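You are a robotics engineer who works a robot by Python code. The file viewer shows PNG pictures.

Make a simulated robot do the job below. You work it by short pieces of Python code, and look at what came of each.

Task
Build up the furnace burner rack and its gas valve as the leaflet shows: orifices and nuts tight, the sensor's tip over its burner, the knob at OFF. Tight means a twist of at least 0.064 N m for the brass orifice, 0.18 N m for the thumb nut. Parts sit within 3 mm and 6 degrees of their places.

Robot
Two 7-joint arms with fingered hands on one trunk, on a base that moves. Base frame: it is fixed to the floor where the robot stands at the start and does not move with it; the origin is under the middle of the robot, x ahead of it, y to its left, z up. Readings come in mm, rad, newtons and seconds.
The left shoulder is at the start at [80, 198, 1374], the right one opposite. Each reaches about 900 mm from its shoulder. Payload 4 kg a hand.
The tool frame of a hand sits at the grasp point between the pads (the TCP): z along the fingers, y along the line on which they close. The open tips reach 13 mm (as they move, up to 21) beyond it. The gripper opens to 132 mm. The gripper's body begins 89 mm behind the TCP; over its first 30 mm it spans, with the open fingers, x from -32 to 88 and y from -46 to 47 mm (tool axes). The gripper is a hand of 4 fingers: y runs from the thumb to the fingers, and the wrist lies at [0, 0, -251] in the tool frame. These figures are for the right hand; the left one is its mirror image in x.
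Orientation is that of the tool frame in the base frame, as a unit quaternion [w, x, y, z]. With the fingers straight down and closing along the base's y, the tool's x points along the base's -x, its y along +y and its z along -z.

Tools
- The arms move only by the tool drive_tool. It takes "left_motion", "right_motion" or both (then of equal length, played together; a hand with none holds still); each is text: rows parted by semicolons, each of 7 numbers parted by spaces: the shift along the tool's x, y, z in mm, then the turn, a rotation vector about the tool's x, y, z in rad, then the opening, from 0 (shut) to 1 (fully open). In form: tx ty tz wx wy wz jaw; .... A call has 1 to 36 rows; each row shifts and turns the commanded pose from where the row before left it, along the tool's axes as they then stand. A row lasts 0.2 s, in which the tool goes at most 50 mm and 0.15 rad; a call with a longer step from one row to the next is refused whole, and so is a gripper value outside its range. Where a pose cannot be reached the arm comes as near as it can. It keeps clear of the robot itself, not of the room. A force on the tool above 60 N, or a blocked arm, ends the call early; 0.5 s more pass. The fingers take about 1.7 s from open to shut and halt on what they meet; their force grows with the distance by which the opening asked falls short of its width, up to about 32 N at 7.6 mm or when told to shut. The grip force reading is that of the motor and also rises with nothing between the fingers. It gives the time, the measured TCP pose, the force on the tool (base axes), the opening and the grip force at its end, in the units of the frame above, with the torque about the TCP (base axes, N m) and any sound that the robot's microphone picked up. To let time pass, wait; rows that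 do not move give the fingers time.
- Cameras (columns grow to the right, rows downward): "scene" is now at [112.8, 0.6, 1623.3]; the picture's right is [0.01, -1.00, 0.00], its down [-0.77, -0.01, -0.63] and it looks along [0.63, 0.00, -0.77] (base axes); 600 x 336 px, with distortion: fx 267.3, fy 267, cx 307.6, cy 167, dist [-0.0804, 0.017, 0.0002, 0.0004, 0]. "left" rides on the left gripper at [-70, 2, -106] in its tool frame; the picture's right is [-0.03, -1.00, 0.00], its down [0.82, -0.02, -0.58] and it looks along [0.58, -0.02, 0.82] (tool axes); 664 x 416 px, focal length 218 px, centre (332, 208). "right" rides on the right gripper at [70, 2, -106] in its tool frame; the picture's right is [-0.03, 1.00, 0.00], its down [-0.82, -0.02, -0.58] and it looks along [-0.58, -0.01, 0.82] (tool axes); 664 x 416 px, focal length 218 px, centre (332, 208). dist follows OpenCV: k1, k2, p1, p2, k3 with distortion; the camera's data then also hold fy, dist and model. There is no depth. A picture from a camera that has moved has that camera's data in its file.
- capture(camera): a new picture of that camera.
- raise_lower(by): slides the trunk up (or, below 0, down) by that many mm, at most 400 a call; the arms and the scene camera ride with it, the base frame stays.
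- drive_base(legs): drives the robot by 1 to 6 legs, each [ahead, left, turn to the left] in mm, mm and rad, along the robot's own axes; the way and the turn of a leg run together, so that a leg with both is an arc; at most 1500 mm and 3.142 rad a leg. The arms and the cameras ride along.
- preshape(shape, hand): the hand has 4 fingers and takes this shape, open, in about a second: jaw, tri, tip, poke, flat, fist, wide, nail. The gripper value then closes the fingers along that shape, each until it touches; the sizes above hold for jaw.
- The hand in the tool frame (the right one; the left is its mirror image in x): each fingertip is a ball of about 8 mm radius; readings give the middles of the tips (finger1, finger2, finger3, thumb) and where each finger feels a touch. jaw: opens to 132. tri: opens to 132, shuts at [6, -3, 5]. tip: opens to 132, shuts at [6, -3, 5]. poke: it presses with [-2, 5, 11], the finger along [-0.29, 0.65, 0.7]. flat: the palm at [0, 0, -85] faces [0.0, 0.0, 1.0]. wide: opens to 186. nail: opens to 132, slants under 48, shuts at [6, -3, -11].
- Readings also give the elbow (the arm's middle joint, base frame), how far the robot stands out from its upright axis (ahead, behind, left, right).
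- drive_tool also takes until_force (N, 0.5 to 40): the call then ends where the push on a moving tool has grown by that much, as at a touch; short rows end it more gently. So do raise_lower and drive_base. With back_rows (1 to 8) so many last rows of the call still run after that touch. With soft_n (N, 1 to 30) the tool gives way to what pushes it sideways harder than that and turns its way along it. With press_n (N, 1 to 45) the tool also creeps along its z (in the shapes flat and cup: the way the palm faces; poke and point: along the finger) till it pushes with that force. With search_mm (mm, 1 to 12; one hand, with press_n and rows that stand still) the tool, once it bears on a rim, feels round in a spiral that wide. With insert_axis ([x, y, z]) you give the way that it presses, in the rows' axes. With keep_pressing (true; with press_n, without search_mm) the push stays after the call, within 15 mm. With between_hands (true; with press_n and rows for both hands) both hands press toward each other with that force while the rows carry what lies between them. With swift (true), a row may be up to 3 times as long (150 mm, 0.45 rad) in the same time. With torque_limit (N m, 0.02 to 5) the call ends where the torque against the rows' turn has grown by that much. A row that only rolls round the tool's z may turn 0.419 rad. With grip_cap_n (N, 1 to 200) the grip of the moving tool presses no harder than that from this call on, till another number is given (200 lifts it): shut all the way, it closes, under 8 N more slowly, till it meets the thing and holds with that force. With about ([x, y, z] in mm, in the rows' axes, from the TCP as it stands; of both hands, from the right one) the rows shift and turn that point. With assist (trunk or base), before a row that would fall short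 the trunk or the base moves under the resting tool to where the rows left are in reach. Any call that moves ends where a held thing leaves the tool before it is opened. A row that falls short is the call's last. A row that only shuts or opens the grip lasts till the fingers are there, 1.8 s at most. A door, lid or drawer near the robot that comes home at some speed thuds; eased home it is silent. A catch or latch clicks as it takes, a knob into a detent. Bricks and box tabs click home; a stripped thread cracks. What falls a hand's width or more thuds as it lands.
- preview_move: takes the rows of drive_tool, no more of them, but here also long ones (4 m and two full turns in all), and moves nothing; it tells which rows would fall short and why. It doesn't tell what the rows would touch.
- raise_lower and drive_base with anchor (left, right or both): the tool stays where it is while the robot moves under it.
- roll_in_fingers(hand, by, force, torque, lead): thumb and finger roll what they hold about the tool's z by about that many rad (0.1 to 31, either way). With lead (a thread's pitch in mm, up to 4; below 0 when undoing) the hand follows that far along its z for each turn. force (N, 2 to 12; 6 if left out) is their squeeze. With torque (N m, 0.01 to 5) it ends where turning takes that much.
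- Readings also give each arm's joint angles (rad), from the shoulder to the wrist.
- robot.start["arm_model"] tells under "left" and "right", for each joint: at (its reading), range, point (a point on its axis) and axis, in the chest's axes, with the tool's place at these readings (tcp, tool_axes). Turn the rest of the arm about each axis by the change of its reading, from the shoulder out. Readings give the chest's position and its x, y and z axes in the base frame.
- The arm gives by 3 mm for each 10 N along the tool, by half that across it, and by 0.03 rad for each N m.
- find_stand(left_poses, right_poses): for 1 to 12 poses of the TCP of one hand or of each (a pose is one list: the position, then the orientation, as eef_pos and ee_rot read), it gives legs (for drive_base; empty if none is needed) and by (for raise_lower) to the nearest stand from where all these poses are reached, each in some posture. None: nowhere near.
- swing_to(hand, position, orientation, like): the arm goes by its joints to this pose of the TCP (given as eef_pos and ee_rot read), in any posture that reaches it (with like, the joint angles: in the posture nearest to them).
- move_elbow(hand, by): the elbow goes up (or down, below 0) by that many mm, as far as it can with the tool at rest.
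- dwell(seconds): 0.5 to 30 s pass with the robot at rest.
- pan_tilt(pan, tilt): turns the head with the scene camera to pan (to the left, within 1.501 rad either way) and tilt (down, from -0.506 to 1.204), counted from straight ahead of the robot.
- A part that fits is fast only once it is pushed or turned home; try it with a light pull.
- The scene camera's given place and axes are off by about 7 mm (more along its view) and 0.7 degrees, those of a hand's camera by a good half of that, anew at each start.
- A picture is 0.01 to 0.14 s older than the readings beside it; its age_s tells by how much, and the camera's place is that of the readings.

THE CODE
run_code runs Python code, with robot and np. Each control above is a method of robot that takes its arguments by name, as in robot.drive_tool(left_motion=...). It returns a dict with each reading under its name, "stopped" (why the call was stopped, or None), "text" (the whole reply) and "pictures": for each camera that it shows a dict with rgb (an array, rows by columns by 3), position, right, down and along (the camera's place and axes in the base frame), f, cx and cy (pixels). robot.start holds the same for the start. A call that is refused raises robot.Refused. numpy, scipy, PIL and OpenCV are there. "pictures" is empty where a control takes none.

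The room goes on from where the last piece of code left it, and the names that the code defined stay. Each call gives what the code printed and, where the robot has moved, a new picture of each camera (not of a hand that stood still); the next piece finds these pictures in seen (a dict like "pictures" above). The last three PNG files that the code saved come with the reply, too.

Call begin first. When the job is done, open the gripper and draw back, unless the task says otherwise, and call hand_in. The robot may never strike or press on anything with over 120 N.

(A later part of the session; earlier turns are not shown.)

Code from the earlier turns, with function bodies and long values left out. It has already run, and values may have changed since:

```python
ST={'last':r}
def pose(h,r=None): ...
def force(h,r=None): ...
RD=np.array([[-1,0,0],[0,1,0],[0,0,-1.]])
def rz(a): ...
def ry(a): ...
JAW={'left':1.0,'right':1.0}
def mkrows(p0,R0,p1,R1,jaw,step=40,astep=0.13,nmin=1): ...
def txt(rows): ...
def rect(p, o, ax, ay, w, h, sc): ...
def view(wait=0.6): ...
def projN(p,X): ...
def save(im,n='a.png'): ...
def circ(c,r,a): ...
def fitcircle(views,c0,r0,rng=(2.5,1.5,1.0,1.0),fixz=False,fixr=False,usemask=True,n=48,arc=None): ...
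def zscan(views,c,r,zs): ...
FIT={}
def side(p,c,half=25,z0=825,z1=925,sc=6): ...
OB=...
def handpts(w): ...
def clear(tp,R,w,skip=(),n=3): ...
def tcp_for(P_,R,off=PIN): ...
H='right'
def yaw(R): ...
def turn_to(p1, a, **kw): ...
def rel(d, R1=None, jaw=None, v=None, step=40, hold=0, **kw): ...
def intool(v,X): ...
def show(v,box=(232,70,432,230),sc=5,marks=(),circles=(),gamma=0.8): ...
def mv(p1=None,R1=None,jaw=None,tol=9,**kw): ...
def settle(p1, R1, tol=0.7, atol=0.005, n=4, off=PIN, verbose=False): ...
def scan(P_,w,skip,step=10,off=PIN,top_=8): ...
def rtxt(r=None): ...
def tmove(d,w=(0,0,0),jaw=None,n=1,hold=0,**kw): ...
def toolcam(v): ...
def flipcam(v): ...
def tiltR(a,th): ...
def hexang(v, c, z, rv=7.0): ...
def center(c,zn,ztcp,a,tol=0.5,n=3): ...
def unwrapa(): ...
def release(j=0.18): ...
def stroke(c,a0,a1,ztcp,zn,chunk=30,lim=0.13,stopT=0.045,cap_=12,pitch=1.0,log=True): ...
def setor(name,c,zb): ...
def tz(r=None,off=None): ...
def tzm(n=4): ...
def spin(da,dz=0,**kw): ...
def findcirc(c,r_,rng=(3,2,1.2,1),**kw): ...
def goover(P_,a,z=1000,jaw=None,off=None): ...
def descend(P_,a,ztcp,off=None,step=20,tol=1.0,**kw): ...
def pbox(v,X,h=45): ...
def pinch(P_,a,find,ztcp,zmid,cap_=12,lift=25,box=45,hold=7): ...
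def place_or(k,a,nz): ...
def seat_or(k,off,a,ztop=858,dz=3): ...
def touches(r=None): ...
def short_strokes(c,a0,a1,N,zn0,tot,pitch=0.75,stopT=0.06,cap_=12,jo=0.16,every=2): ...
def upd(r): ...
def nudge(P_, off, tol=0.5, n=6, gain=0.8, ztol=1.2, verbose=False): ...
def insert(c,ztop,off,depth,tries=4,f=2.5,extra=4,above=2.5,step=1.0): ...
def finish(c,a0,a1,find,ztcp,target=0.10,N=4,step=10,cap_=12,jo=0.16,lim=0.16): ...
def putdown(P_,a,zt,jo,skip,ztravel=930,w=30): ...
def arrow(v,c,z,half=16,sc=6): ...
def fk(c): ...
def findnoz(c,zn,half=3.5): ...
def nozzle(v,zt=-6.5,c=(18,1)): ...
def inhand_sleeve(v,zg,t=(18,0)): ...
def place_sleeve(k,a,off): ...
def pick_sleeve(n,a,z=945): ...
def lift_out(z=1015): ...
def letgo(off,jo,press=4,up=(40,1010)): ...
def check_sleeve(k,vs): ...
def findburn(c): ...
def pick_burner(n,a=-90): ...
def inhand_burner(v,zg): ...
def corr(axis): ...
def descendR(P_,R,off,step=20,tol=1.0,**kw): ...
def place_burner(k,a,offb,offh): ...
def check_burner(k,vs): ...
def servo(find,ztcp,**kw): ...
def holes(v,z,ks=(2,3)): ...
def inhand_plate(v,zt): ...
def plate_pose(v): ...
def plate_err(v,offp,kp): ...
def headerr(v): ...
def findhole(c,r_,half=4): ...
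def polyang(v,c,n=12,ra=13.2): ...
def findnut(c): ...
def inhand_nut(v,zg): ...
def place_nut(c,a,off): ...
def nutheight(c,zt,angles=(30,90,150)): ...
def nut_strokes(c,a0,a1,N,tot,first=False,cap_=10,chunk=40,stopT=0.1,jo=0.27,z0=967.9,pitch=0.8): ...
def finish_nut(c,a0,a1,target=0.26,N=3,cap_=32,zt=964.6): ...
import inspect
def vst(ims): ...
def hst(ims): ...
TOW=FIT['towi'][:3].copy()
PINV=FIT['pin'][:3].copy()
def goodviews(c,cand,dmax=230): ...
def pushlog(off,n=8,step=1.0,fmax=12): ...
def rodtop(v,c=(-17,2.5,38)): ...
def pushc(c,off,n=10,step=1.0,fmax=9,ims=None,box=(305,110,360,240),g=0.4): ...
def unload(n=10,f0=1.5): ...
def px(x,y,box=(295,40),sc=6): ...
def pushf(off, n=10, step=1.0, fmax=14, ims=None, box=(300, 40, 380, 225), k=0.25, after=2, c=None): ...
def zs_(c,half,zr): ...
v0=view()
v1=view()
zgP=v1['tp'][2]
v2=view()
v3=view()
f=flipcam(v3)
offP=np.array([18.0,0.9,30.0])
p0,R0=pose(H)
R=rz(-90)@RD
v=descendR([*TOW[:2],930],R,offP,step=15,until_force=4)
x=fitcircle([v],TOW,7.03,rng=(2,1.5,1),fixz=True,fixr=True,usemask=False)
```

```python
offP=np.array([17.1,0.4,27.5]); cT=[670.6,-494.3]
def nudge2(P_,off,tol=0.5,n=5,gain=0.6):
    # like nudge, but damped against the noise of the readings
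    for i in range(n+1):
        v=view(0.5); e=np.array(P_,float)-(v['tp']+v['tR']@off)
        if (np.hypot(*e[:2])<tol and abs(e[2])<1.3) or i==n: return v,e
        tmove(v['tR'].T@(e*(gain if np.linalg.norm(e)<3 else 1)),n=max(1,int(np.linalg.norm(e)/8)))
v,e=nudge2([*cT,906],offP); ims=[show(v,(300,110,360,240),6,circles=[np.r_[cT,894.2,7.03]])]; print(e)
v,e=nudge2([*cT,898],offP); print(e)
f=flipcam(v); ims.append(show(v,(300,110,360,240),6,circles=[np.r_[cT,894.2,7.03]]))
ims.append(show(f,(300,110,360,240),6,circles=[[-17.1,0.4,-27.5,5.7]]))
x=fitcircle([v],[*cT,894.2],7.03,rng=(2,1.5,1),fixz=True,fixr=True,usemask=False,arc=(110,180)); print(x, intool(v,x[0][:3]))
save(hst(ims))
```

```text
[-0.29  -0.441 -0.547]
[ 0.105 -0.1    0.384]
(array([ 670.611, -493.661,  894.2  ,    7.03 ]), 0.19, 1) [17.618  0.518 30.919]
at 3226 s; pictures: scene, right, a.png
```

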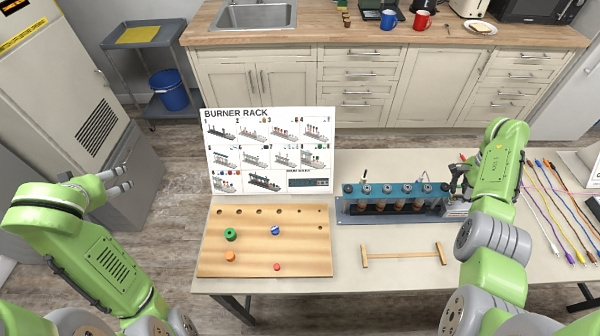

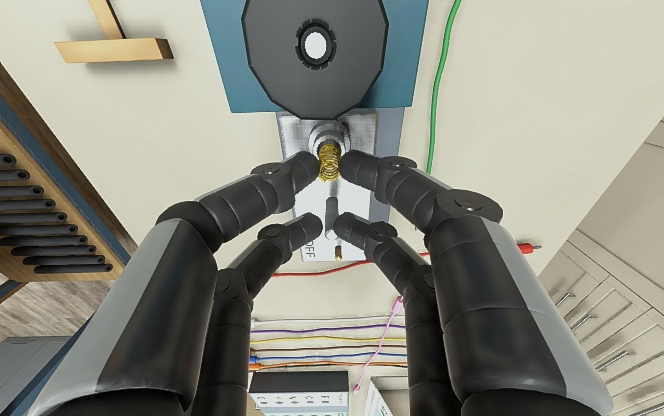

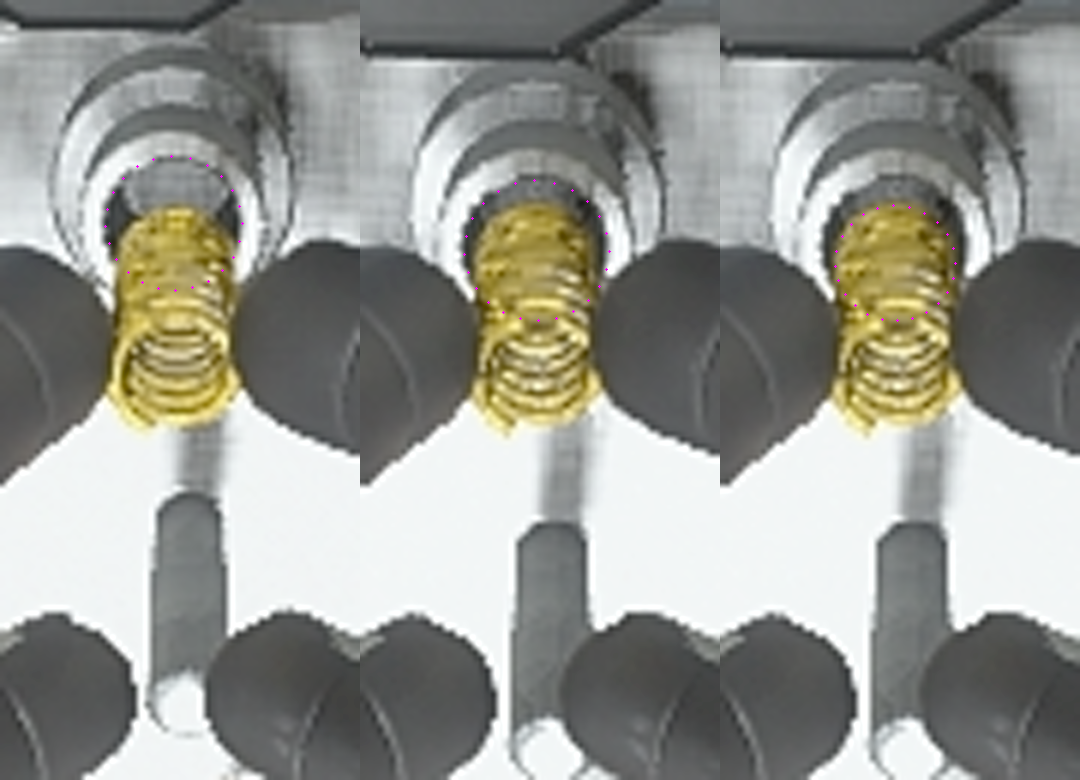

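```python
r=tmove([0.2,0,7],n=7,until_force=1.8); v=view(); print(r['stopped'],(v['tp']+v['tR']@offP).round(1),ST['last']['right_mean force'],touches()); ims=[show(v,(300,110,360,250),6)]
if not r['stopped']:
    r=tmove([0,0,7],n=7,until_force=1.8); v=view(); print(r['stopped'],(v['tp']+v['tR']@offP).round(1),ST['last']['right_mean force'],touches()); ims.append(show(v,(300,110,360,250),6))
save(hst(ims))
```

```text
None [ 670.2 -495.8  890.2] [0.5, -0.12, -0.3] [[17.3, 6.4, 5.9], None, None, [17.1, -4.6, 6.3]]
None [ 670.9 -495.1  883.6] [-1.14, -0.11, 0.0] [[16.5, 5.9, 5.0], None, None, [17.0, -5.6, 4.4]]
at 3231 s; pictures: scene, right, a.png
```

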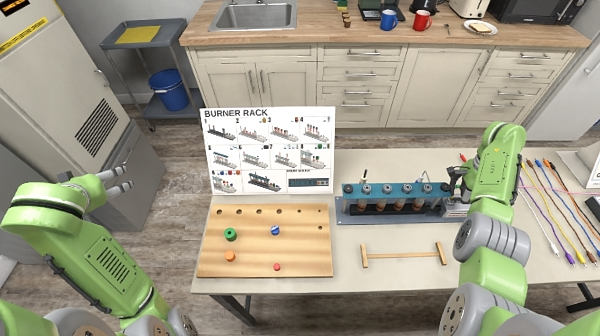

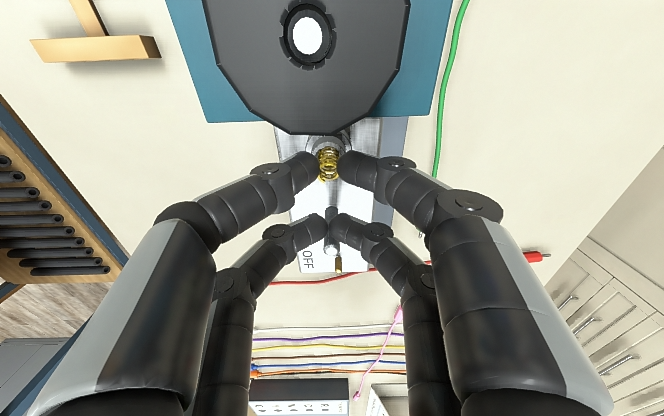

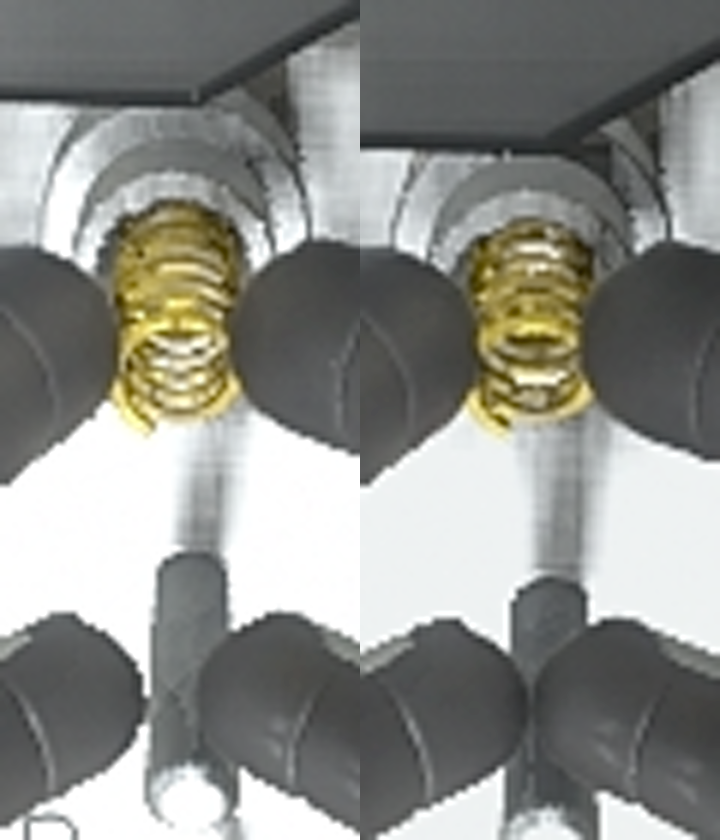

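```python
tmove([0,0,0],jaw=0.19,hold=4); v1=view(); print(touches(),ST['last']['right_mean force'])
tmove([0,0,-30],n=5); v2=view()
p0,R0=pose(H); mv([p0[0],p0[1],1000],R0,jaw=0.45); v3=view()
turn_to([640,-560,1000],-30); turn_to([640,-560,960],-10); v4=view()
save(hst([show(v,pbox(v,TOW,40),5,circles=[np.r_[TOW,7.03]]) for v in (v1,v2,v3,v4)]),'a.png')
save(hst([side(v,TOW,18,870,920,10) for v in (v1,v2,v3,v4)]),'b.png')
```

```text
None [-0.52, -0.41, -0.02]
at 3241 s; pictures: scene, right, a.png, b.png
```

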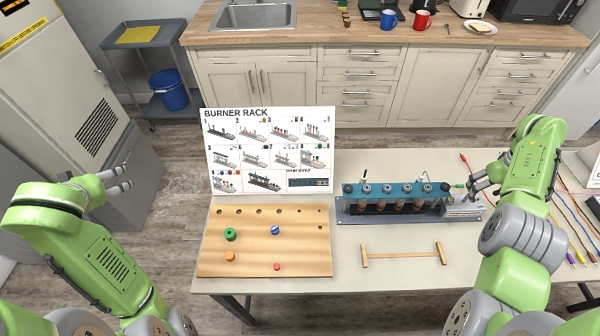

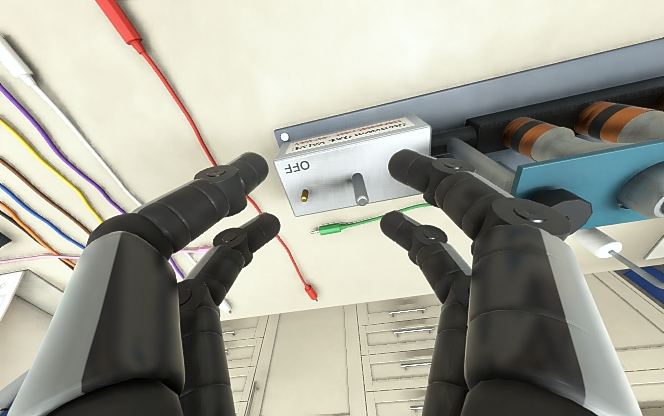

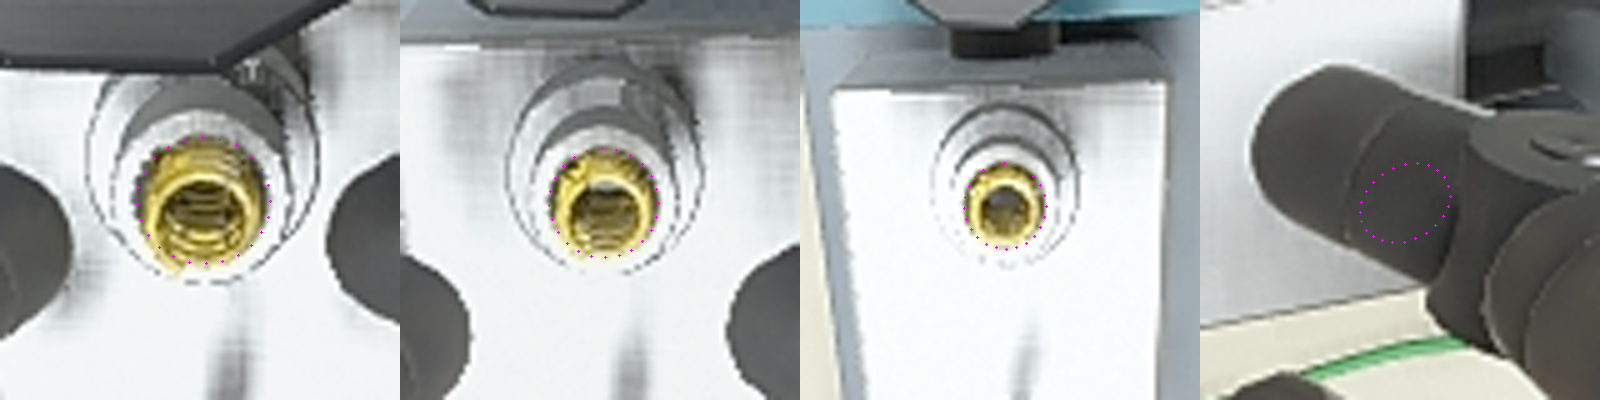

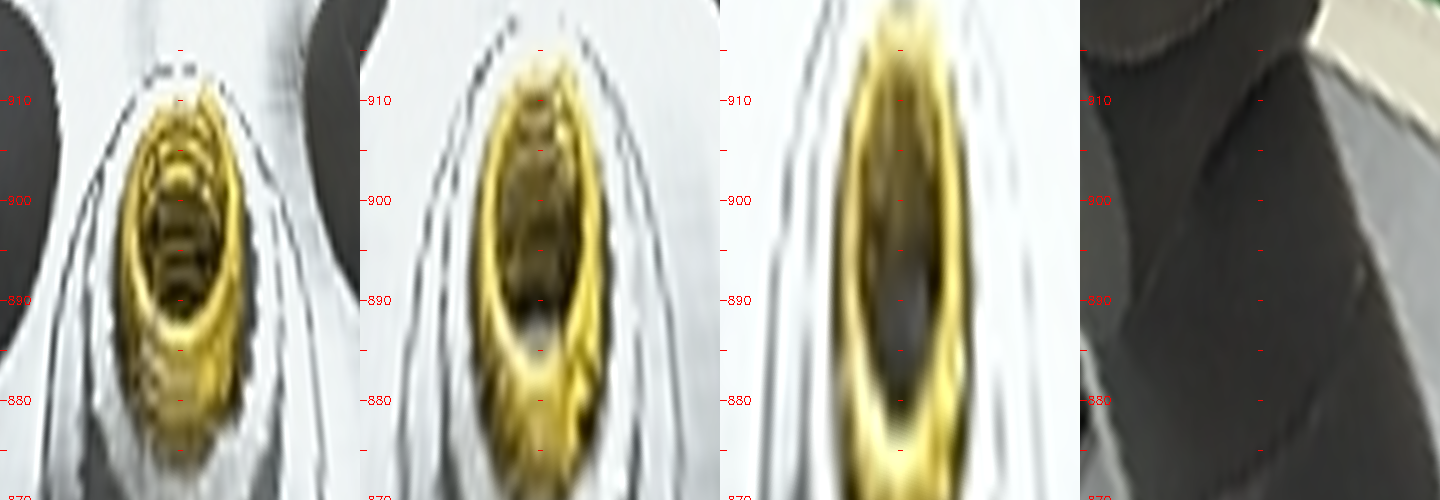

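```python
turn_to([585,-545,930],0); v=view()
save(rect(v,np.array([641.5,-475,880.]),np.array([0.0137,-1,0]),np.array([0,0,-1.]),140,60,8),'a.png')
print(FIT['coil'],FIT['coili'],FIT['orange'],FIT['red'])
p0,R0=pose(H); mv([p0[0],p0[1],1030],R0)
```

```text
[572.463 196.735 862.003  16.991] [572.497 196.562 862.288   5.374] [506.762 186.396 856.125  13.269] [476.747  48.112 849.548   8.677]
at 3244 s; pictures: scene, right, a.png
```

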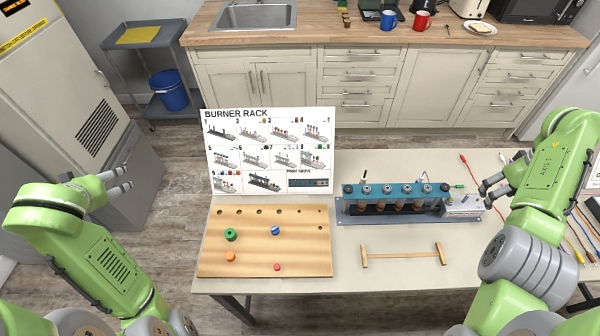

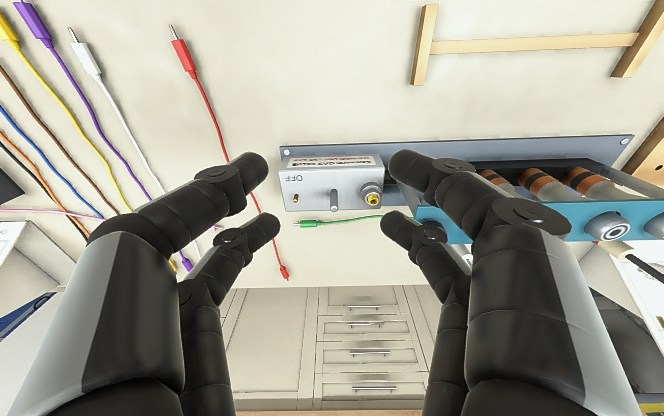

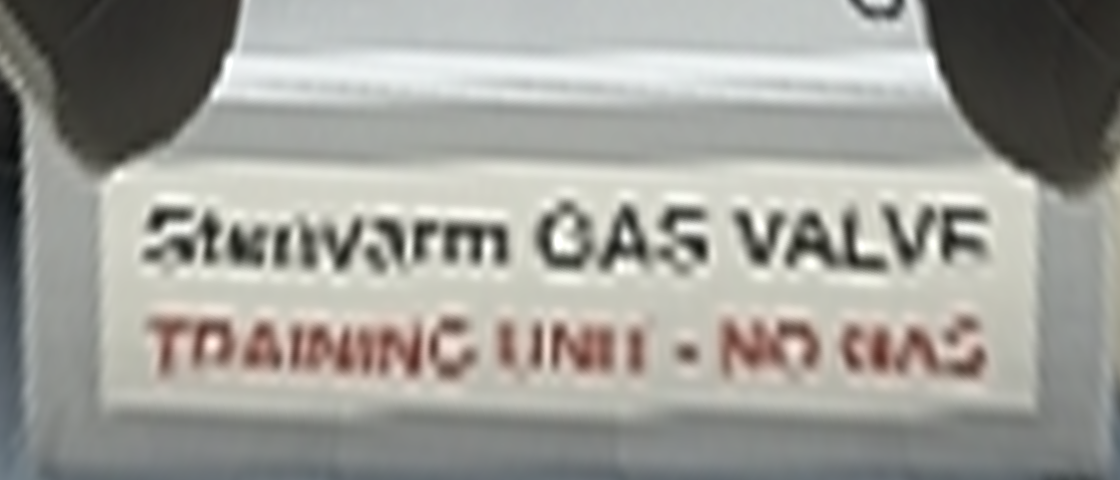

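```python
OB.pop('spring'); OB['tow']=(TOW[0],TOW[1],13,900)
COI=FIT['coil'][:3].copy()
print([(a,clear(tcp_for([*COI[:2],857],rz(a)@RD),rz(a)@RD,46,['coil'],1)[0]) for a in range(-90,1,15)])
turn_to([600,-330,1035],-20); turn_to([590,-20,1015],-45,jaw=0.35); turn_to([575,120,960],-60)
goover(COI,-60,z=935,jaw=0.35)
v,t,zg=pinch(COI,-60,findcirc(COI,17.0,arc=(0,110)),860,905,cap_=18,lift=30,box=55); print(t,zg)
```

```text
[(-90, (10.4, 'orange')), (-75, (10.0, 'orange')), (-60, (14.2, 'orange')), (-45, (21.8, 'orange')), (-30, (30.7, 'orange')), (-15, (39.5, 'orange')), (0, (47.4, 'orange'))]
  servo [571.2 196.3 862. ] [-2.2 -0.2] 0.1
  servo [571.6 196.7 862. ] [ 0.2 -0.2] -0.3
touch None
grip 18.0 [[18.8, 17.1, 3.9], None, None, [17.4, -15.8, 4.7]] [581.237 181.158 859.218]
[[17.9, 17.3, 4.4], None, None, [18.4, -16.3, 3.3]] 18.2
[18.183 -0.192 -2.291] 859.2182423360791
at 3264 s; pictures: scene, right, a.png
```

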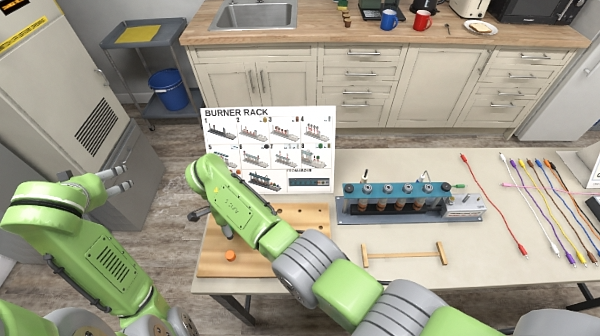

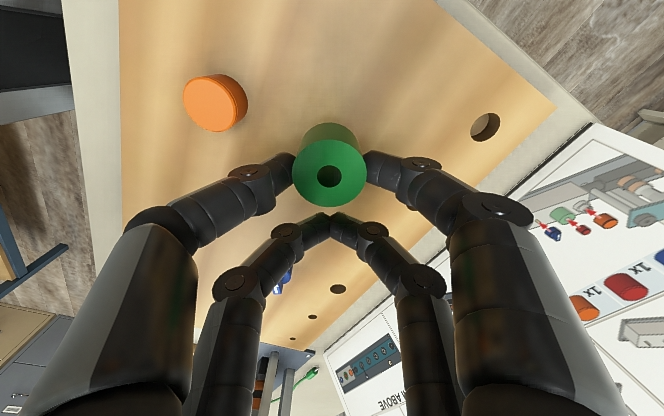

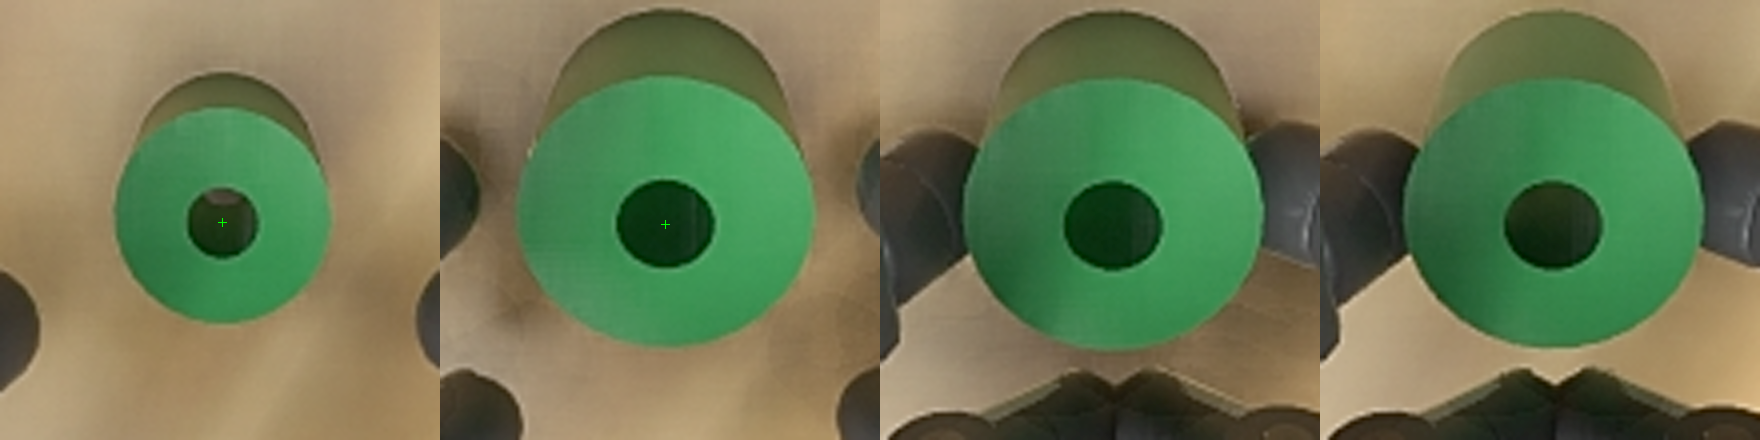

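```python
def inhand_round(v,ztop,zbot,r_,x0=18.0,y0=0.5,rtop=None,arc_t=None,arc_b=(120,180)):
    f=flipcam(v)
    a,e1,_=fitcircle([f],[-x0,y0,ztop],rtop or r_,rng=(3,2,1.2,1),fixz=True,fixr=True,usemask=False,arc=arc_t,n=96)
    b,e2,_=fitcircle([f],[a[0],a[1],zbot],r_,rng=(3,2,1.2,1),fixz=True,fixr=True,usemask=False,arc=arc_b,n=96)
    print('top',a.round(2),e1,'bot',b.round(2),e2)
    return np.array([-a[0],a[1],-a[2]]),np.array([-b[0],b[1],-b[2]]),show(f,(280,110,380,220),6,circles=[a,b])
zgC=zg
v=view(); ot,ob,im=inhand_round(v,862-zgC,834.3-zgC,17.0)
p0,R0=pose(H); mv([p0[0],p0[1],950],R0); turn_to([590,0,1020],-65); turn_to([600,-330,1040],-80)
goover(PINV,-90,z=1040,off=ob); v=descend(PINV,-90,1000,off=ob); ot,ob,im2=inhand_round(v,862-zgC,834.3-zgC,17.0)
save(hst([im,im2,show(v,(272,40,392,220),4,circles=[np.r_[PINV,4.7],np.r_[TOW,7]])]))
```

```text
top [-18.08   0.74   2.78  17.  ] 0.2 bot [-17.98   0.54 -24.92  17.  ] 0.1
top [-18.07   0.46   2.78  16.99] 0.31 bot [-17.9    0.62 -24.92  17.  ] 0.15
at 3278 s; pictures: scene, right, a.png
```

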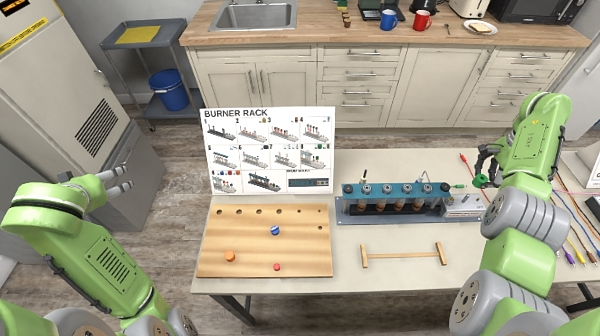

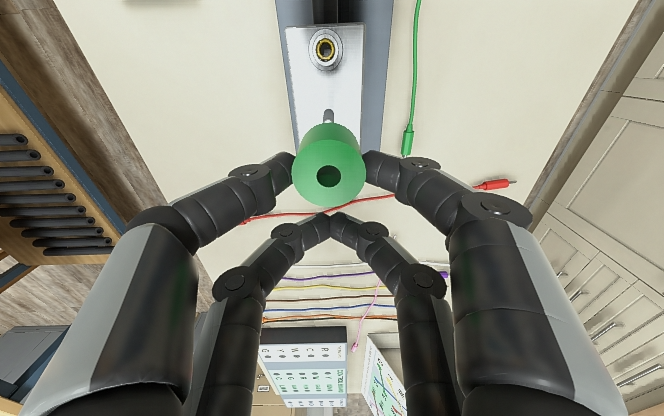

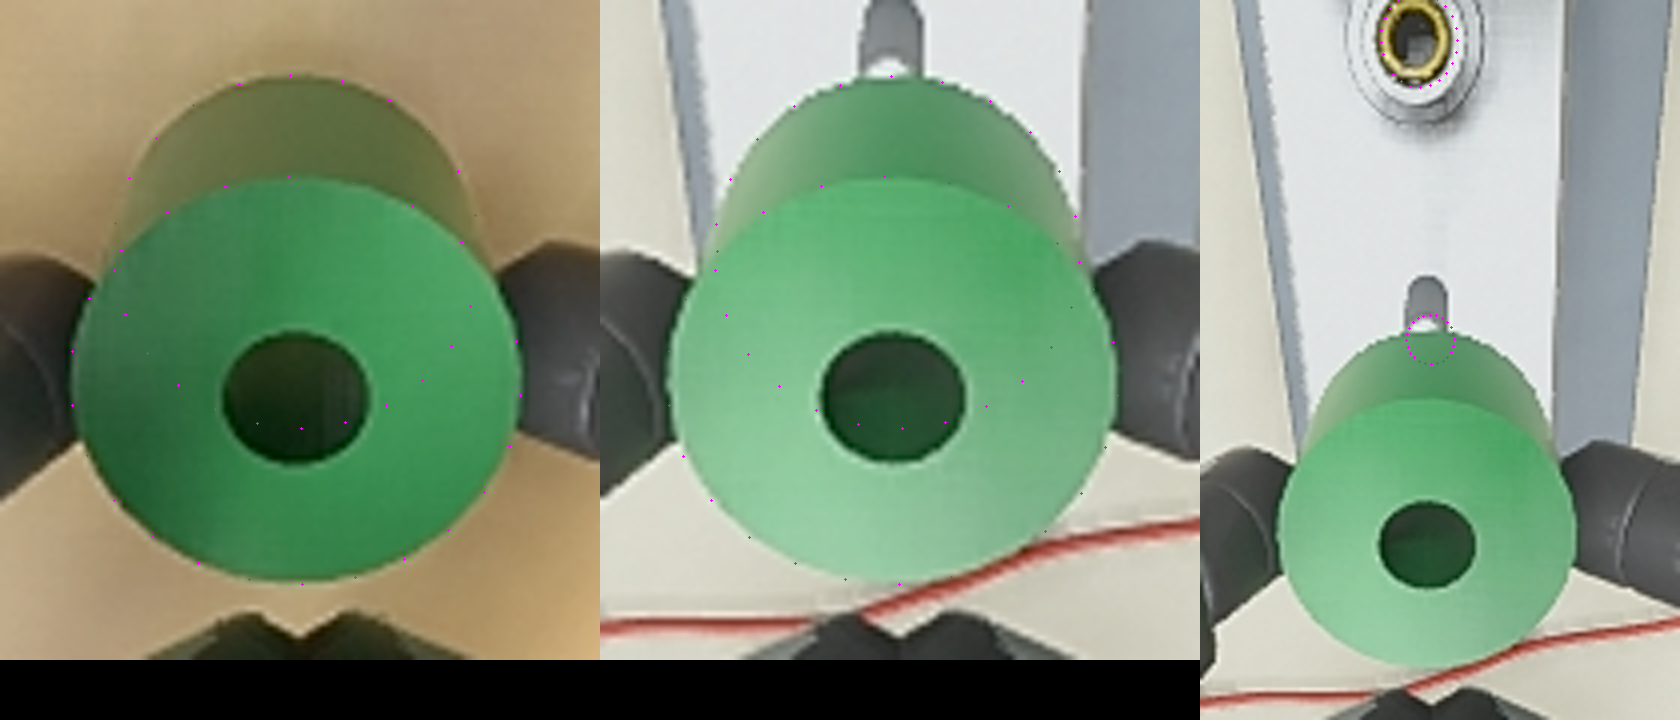

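```python
obC=np.array([17.95,0.55,24.92]); cP=[671.1,-542.4]; R=rz(-90)@RD
v=descendR([*cP,925],R,obC,step=15,until_force=4)
v,e=nudge2([*cP,916],obC); print(e); ims=[show(v,(280,60,380,220),5,circles=[np.r_[TOW,7]])]
r=tmove([0,0,14],n=14,until_force=2.5); v=view(); print(r['stopped'],(v['tp']+v['tR']@obC).round(1),ST['last']['right_mean force']); ims.append(show(v,(280,60,380,220),5,circles=[np.r_[TOW,7]]))
save(hst(ims))
```

```text
[ 0.089 -0.147 -0.202]
stopped in row 6 (right hand): the force on the tool changed by as much as was asked; the commanded pose now lies on the row's line, as far along as the tool got [ 672.7 -542.5  913.6] [-0.46, -1.14, 0.63]
at 3288 s; pictures: scene, right, a.png
```

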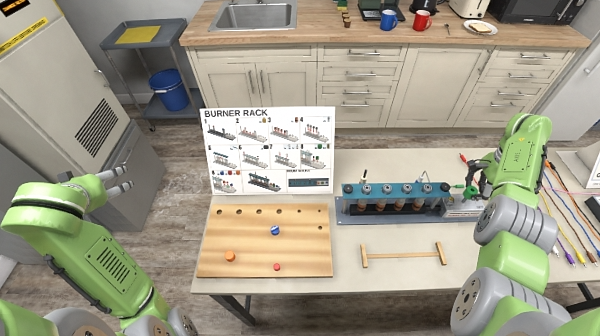

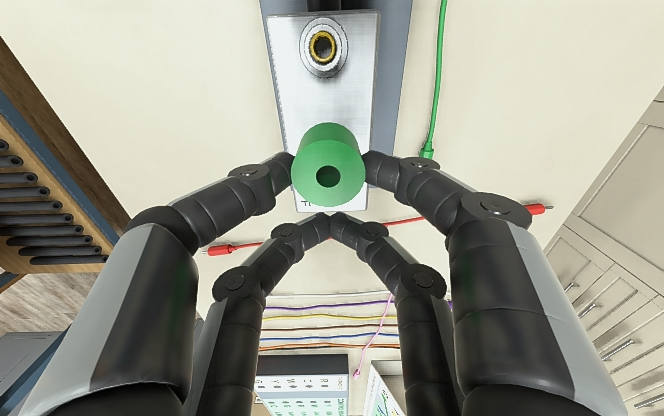

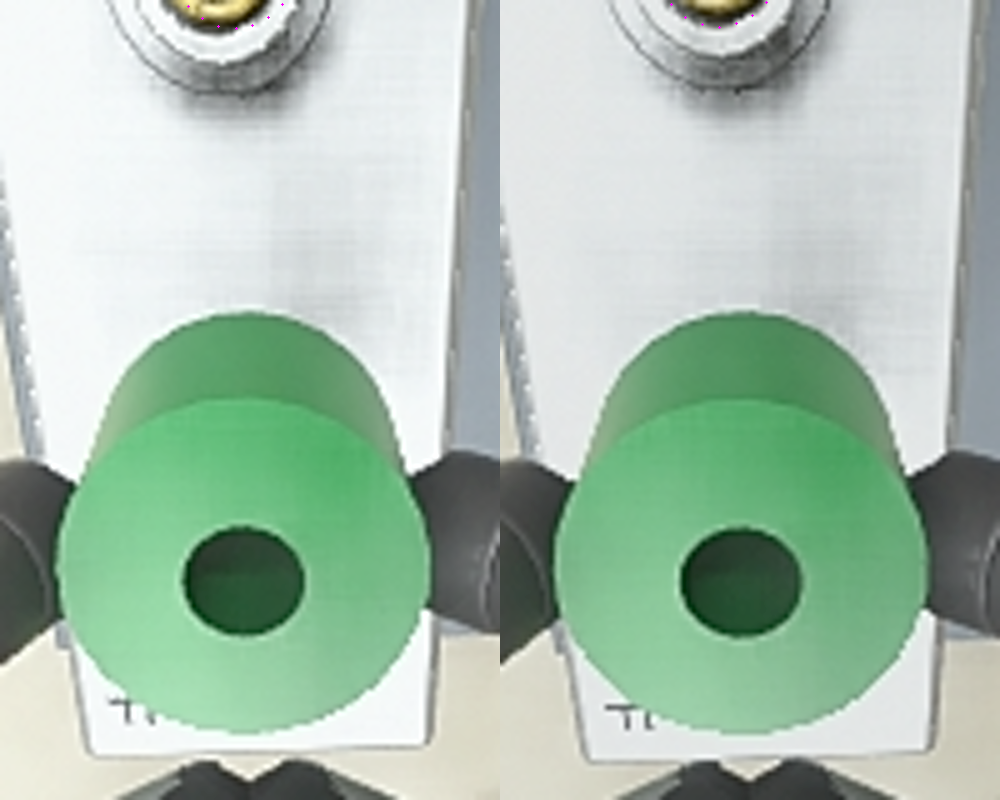

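```python
tmove(R.T@np.array([-1.3,0,0.5]),hold=2)
v=pushf(obC,n=7,step=1.2,fmax=4,c=cP,k=0.4)
```

```text
0 [ 671.7 -542.2  913. ] [-0.1  0.1 -0.6]
1 [ 670.7 -542.1  912. ] [ 0.2  0.2 -0.7]
2 [ 671.2 -542.4  911.5] [ 0.1 -0.1 -0.7]
3 [ 669.2 -542.7  909.2] [ 0.1 -0.  -1.1]
4 [ 671.4 -541.6  908.6] [-0.2 -0.1 -0.7]
5 [ 671.5 -541.6  907.1] [-0.2 -0.1 -0.6]
6 [ 671.5 -541.5  907.1] [-0.3 -0.1 -0.5]
at 3296 s; pictures: scene, right
```

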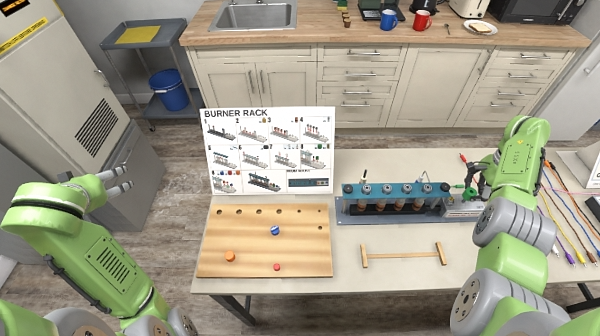

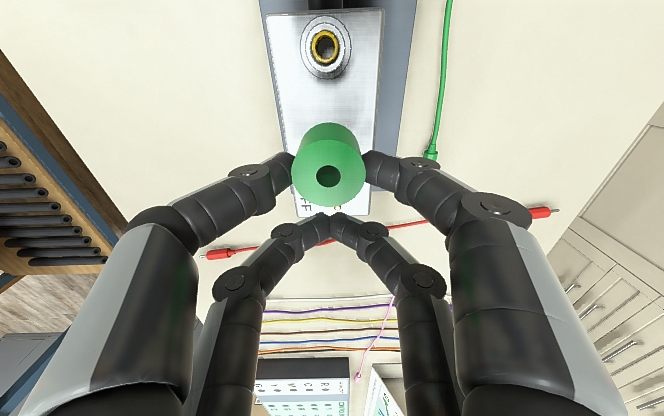

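```python
v=pushf(obC,n=9,step=3.0,fmax=3,c=cP,k=0.4)
v=pushf(obC,n=12,step=1.2,fmax=5,c=cP,k=0.4); print(touches())
save(show(v,(270,80,390,250),5))
```

```text
0 [ 670.3 -542.8  903.3] [ 0.1 -0.1 -0.6]
1 [ 671.1 -542.3  899.9] [-0.4 -0.1 -0.8]
2 [ 672.8 -541.8  897.9] [-0.4  0.3 -0.8]
3 [ 670.7 -542.5  895.2] [-0.1  0.3 -1.1]
4 [ 670.6 -542.3  891.5] [ 0.1 -0.1 -0.6]
5 [ 670.2 -542.2  887.4] [ 0.3  0.4 -0.6]
6 [ 670.  -543.9  884. ] [-0.2  0.2 -0.8]
7 [ 671.3 -542.3  881. ] [-0.   0.1 -0.4]
8 [ 671.2 -540.7  879.6] [ 0.1 -0.1 -1. ]
0 [ 671.  -543.3  879. ] [ 0.2 -0.1 -0.6]
1 [ 671.3 -542.2  877.2] [ 0.1  0.3 -1. ]
2 [ 670.5 -542.4  874.4] [-0.2  0.2 -0.4]
3 [ 670.  -541.2  874.2] [ 0.3 -0.6  1.5]
4 [ 670.1 -541.2  874.1] [0.5 0.3 3. ]
5 [ 670.5 -541.4  873.8] [-0.9  0.7  4.7]
6 [ 671.  -541.4  874.5] [-1.   1.2  7.3]
[[18.9, 17.7, 4.5], None, None, [17.7, -16.0, 4.5]]
at 3317 s; pictures: scene, right, a.png
```

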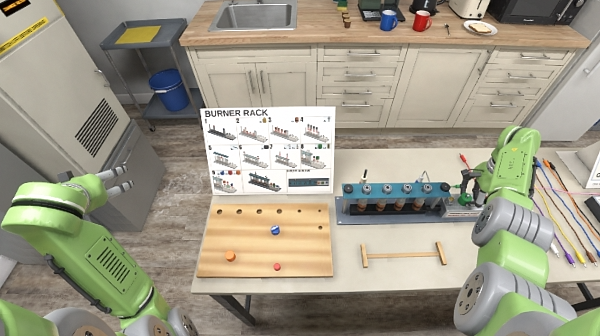

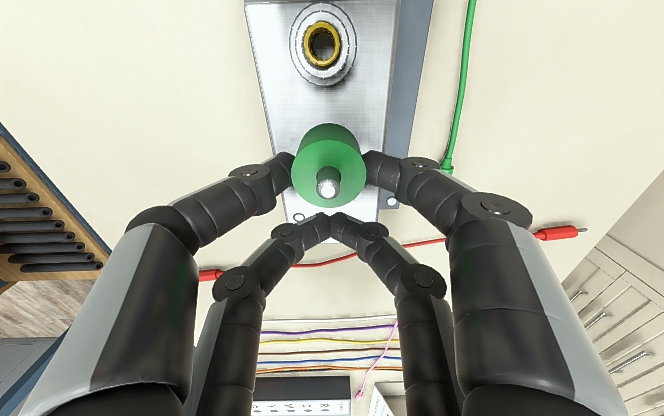

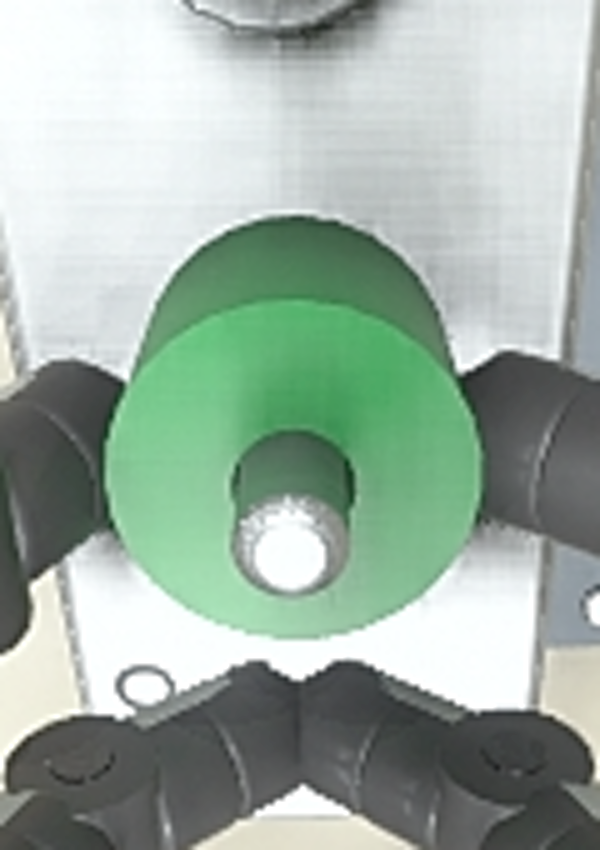

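```python
unload()
tmove([0,0,0],jaw=0.35,hold=4); v1=view(); print(touches(),ST['last']['right_mean force'])
tmove([0,0,-36],n=5); v2=view(); OB['coil']=(671.2,-542.3,17,902.5); STV=[v2]
R=rz(-90)@RD
for y,z in ((-590,935),(-630,922)):
    t=np.array([676,y-18,z]); print(clear(t,R,46,(),2))
r=robot.preview_move(right_motion=txt(mkrows(*pose(H),np.array([676,-640,925.]),R,JAW[H],30,0.2))); print(r['text'])
```

```text
unloaded [-0.3  1.   1.2] [ 671.6 -561.   897.8]
None [0.06, -0.16, -0.15]
[(38.2, 'coil'), (42.2, 'stem')]
[(35.6, 'vt6'), (36.5, 'vt20')]
right hand would fall short: row 3 (row 3: the arm is stretched; short by 16.0 mm and 0.0 rad; the last pose is in reach with the trunk moved by -50.0 mm; with assist the robot looks for a place from which the rows are in reach)
right fingertips at the last pose, as now bent (base frame): [[1407.0, 10.0, 920.0], [1442.0, 2.0, 920.0], [1431.0, -59.0, 920.0], [1395.0, -52.0, 919.0]]
at 3325 s; pictures: scene, right
```

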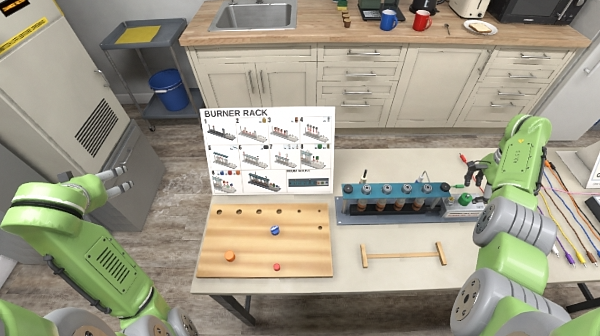

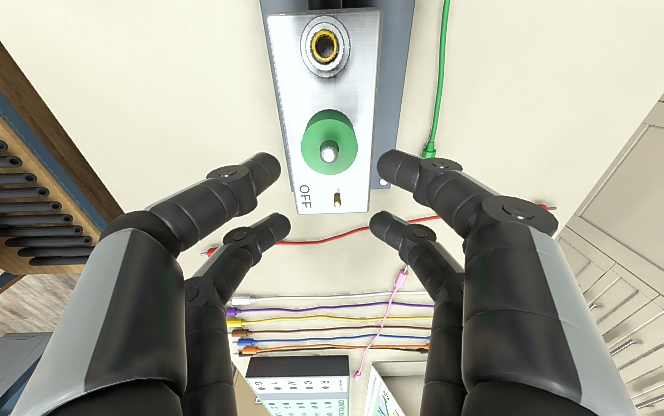

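```python
CEN=np.array([0,0.4,5.]); ORA=FIT['orange'][:3].copy(); R=rz(-90)@RD
print([min(clear(np.array([670.6,-494.3,z]),R,w,['tow'],1)[0] for z in range(903,990,4)) for w in (0,7,18)])
p0,R0=pose(H); mv([p0[0],p0[1],1035],R0)
turn_to([600,-330,1035],-70); turn_to([590,-20,1010],-50); turn_to([540,120,950],-45,jaw=0.2,hold=3)
goover(ORA,-45,z=930,off=CEN); v=descend(ORA,-45,890,off=CEN); x=findcirc(ORA,13.27,arc=(0,110))(v); print(x)
im0=show(v,(270,110,390,250),5,circles=[np.r_[x,13.27]])
save(hst([im0,v['rgb']])); ORA2=x
```

```text
[(3.3, 'platec2'), (3.7, 'platec2'), (4.5, 'platec2')]
[505.34  187.175 856.125]
at 3336 s; pictures: scene, right, a.png
```

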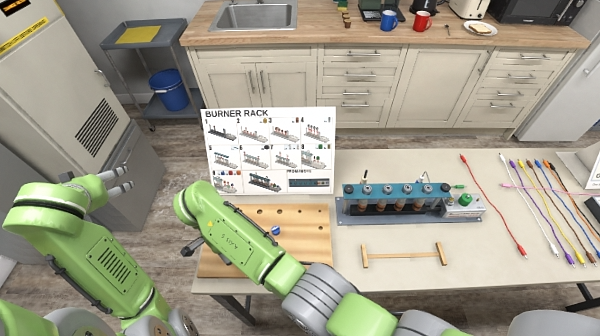

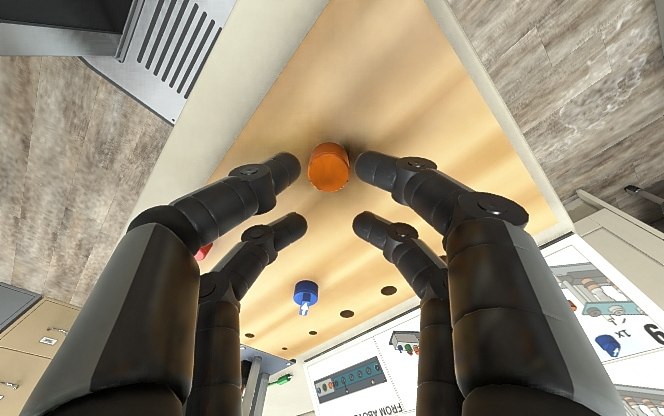

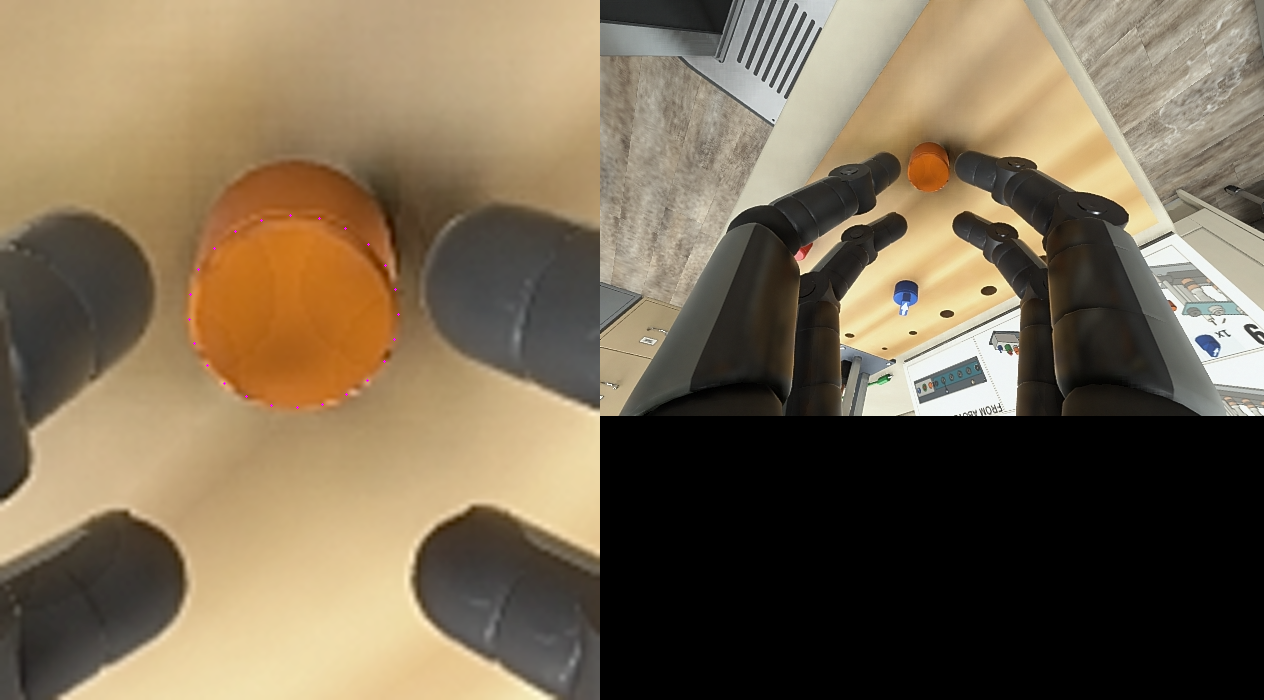

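```python
fo=findcirc(np.array([505.9,186.8,856.1]),13.27,arc=(0,110))
r=tmove([0,0,31],n=8,until_force=3); print(r['stopped'])
v,x,t=servo(fo,857.5,txy=(0,0.4),verbose=True); ims=[show(v,(280,130,380,250),5,circles=[np.r_[x,13.27]])]
tmove([0,0,0],jaw=0,hold=7,grip_cap_n=14); v=view(); rtxt(); zgO=v['tp'][2]; ims.append(show(v,(280,130,380,250),5,circles=[np.r_[x,13.27]]))
save(hst(ims))
```

```text
None
  servo [504.5 187.7 856.1] [ 2.1 -0.1] -1.3
  servo [505.  186.1 856.1] [-0.6 -0.3] 1.0
  servo [504.4 185.7 856.1] [-0.6 -0.3] 0.3
  servo [505.2 186.6 856.1] [0.2 0.4] 0.2
time_s: 3344.5
right_eef_pos: [576.1, -41.1, 857.4]
right_force: [-0.9, 0.5, 0.0]
right_mean force: [-0.04, 0.01, 0.55]
right_ft_torque: [0.01, -0.01, 0.02]
right_grip_width: 0.0
right_gripper_force: 9.9
right_fingertips: [[17.5, 7.7, 5.1], [-17.8, 5.2, 4.0], [-17.7, -2.6, 2.9], [19.3, -3.9, 5.2]]
right_joint angles: [-0.93, 0.419, 0.442, 0.756, 2.492, 1.979, 2.635]
at 3345 s; pictures: scene, right, a.png
```

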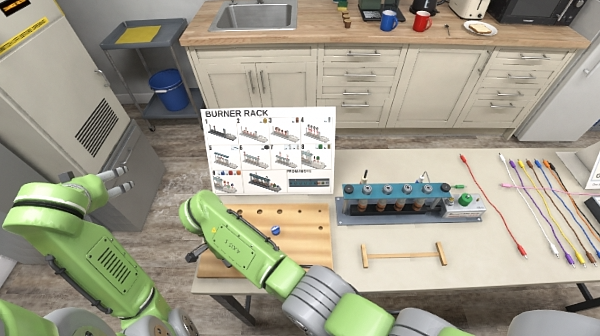

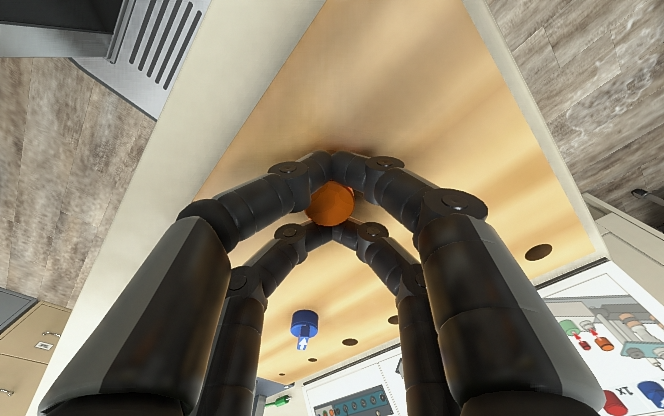

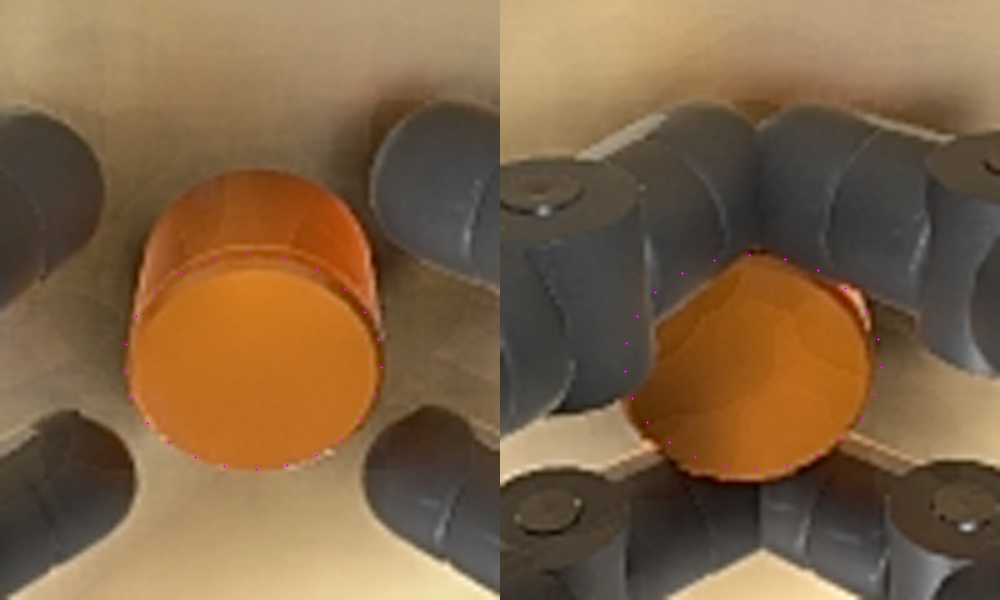

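```python
tmove([0,0,0],jaw=0.22,hold=5); v=view(); x=fo(v); print(x,touches()); ims=[show(v,(280,130,380,250),5,circles=[np.r_[x,13.27],[x[0],x[1],834.3,13.27]])]
tmove([0,0,-45],n=5); v=view(); x=findcirc(x,13.27,arc=(0,110))(v); print(x); ORA=x.copy(); ims.append(show(v,(280,110,380,230),5,circles=[np.r_[x,13.27],[x[0],x[1],834.3,13.27]]))
save(hst(ims))
OB['orange']=(ORA[0],ORA[1],13.5,857)
def Rt_(a,th): return rz(a)@RD@ry(th)
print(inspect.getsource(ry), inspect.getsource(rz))
for th in (-25,25): R_=Rt_(0,th); print(th,(R_@np.array([36,0,0.])).round(1))
```

```text
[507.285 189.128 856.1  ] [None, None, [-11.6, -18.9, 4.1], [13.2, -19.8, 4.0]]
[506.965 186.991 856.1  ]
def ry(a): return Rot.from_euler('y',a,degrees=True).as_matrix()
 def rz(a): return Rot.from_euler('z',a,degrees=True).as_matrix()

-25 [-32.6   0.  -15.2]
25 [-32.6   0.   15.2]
at 3349 s; pictures: scene, right, a.png
```

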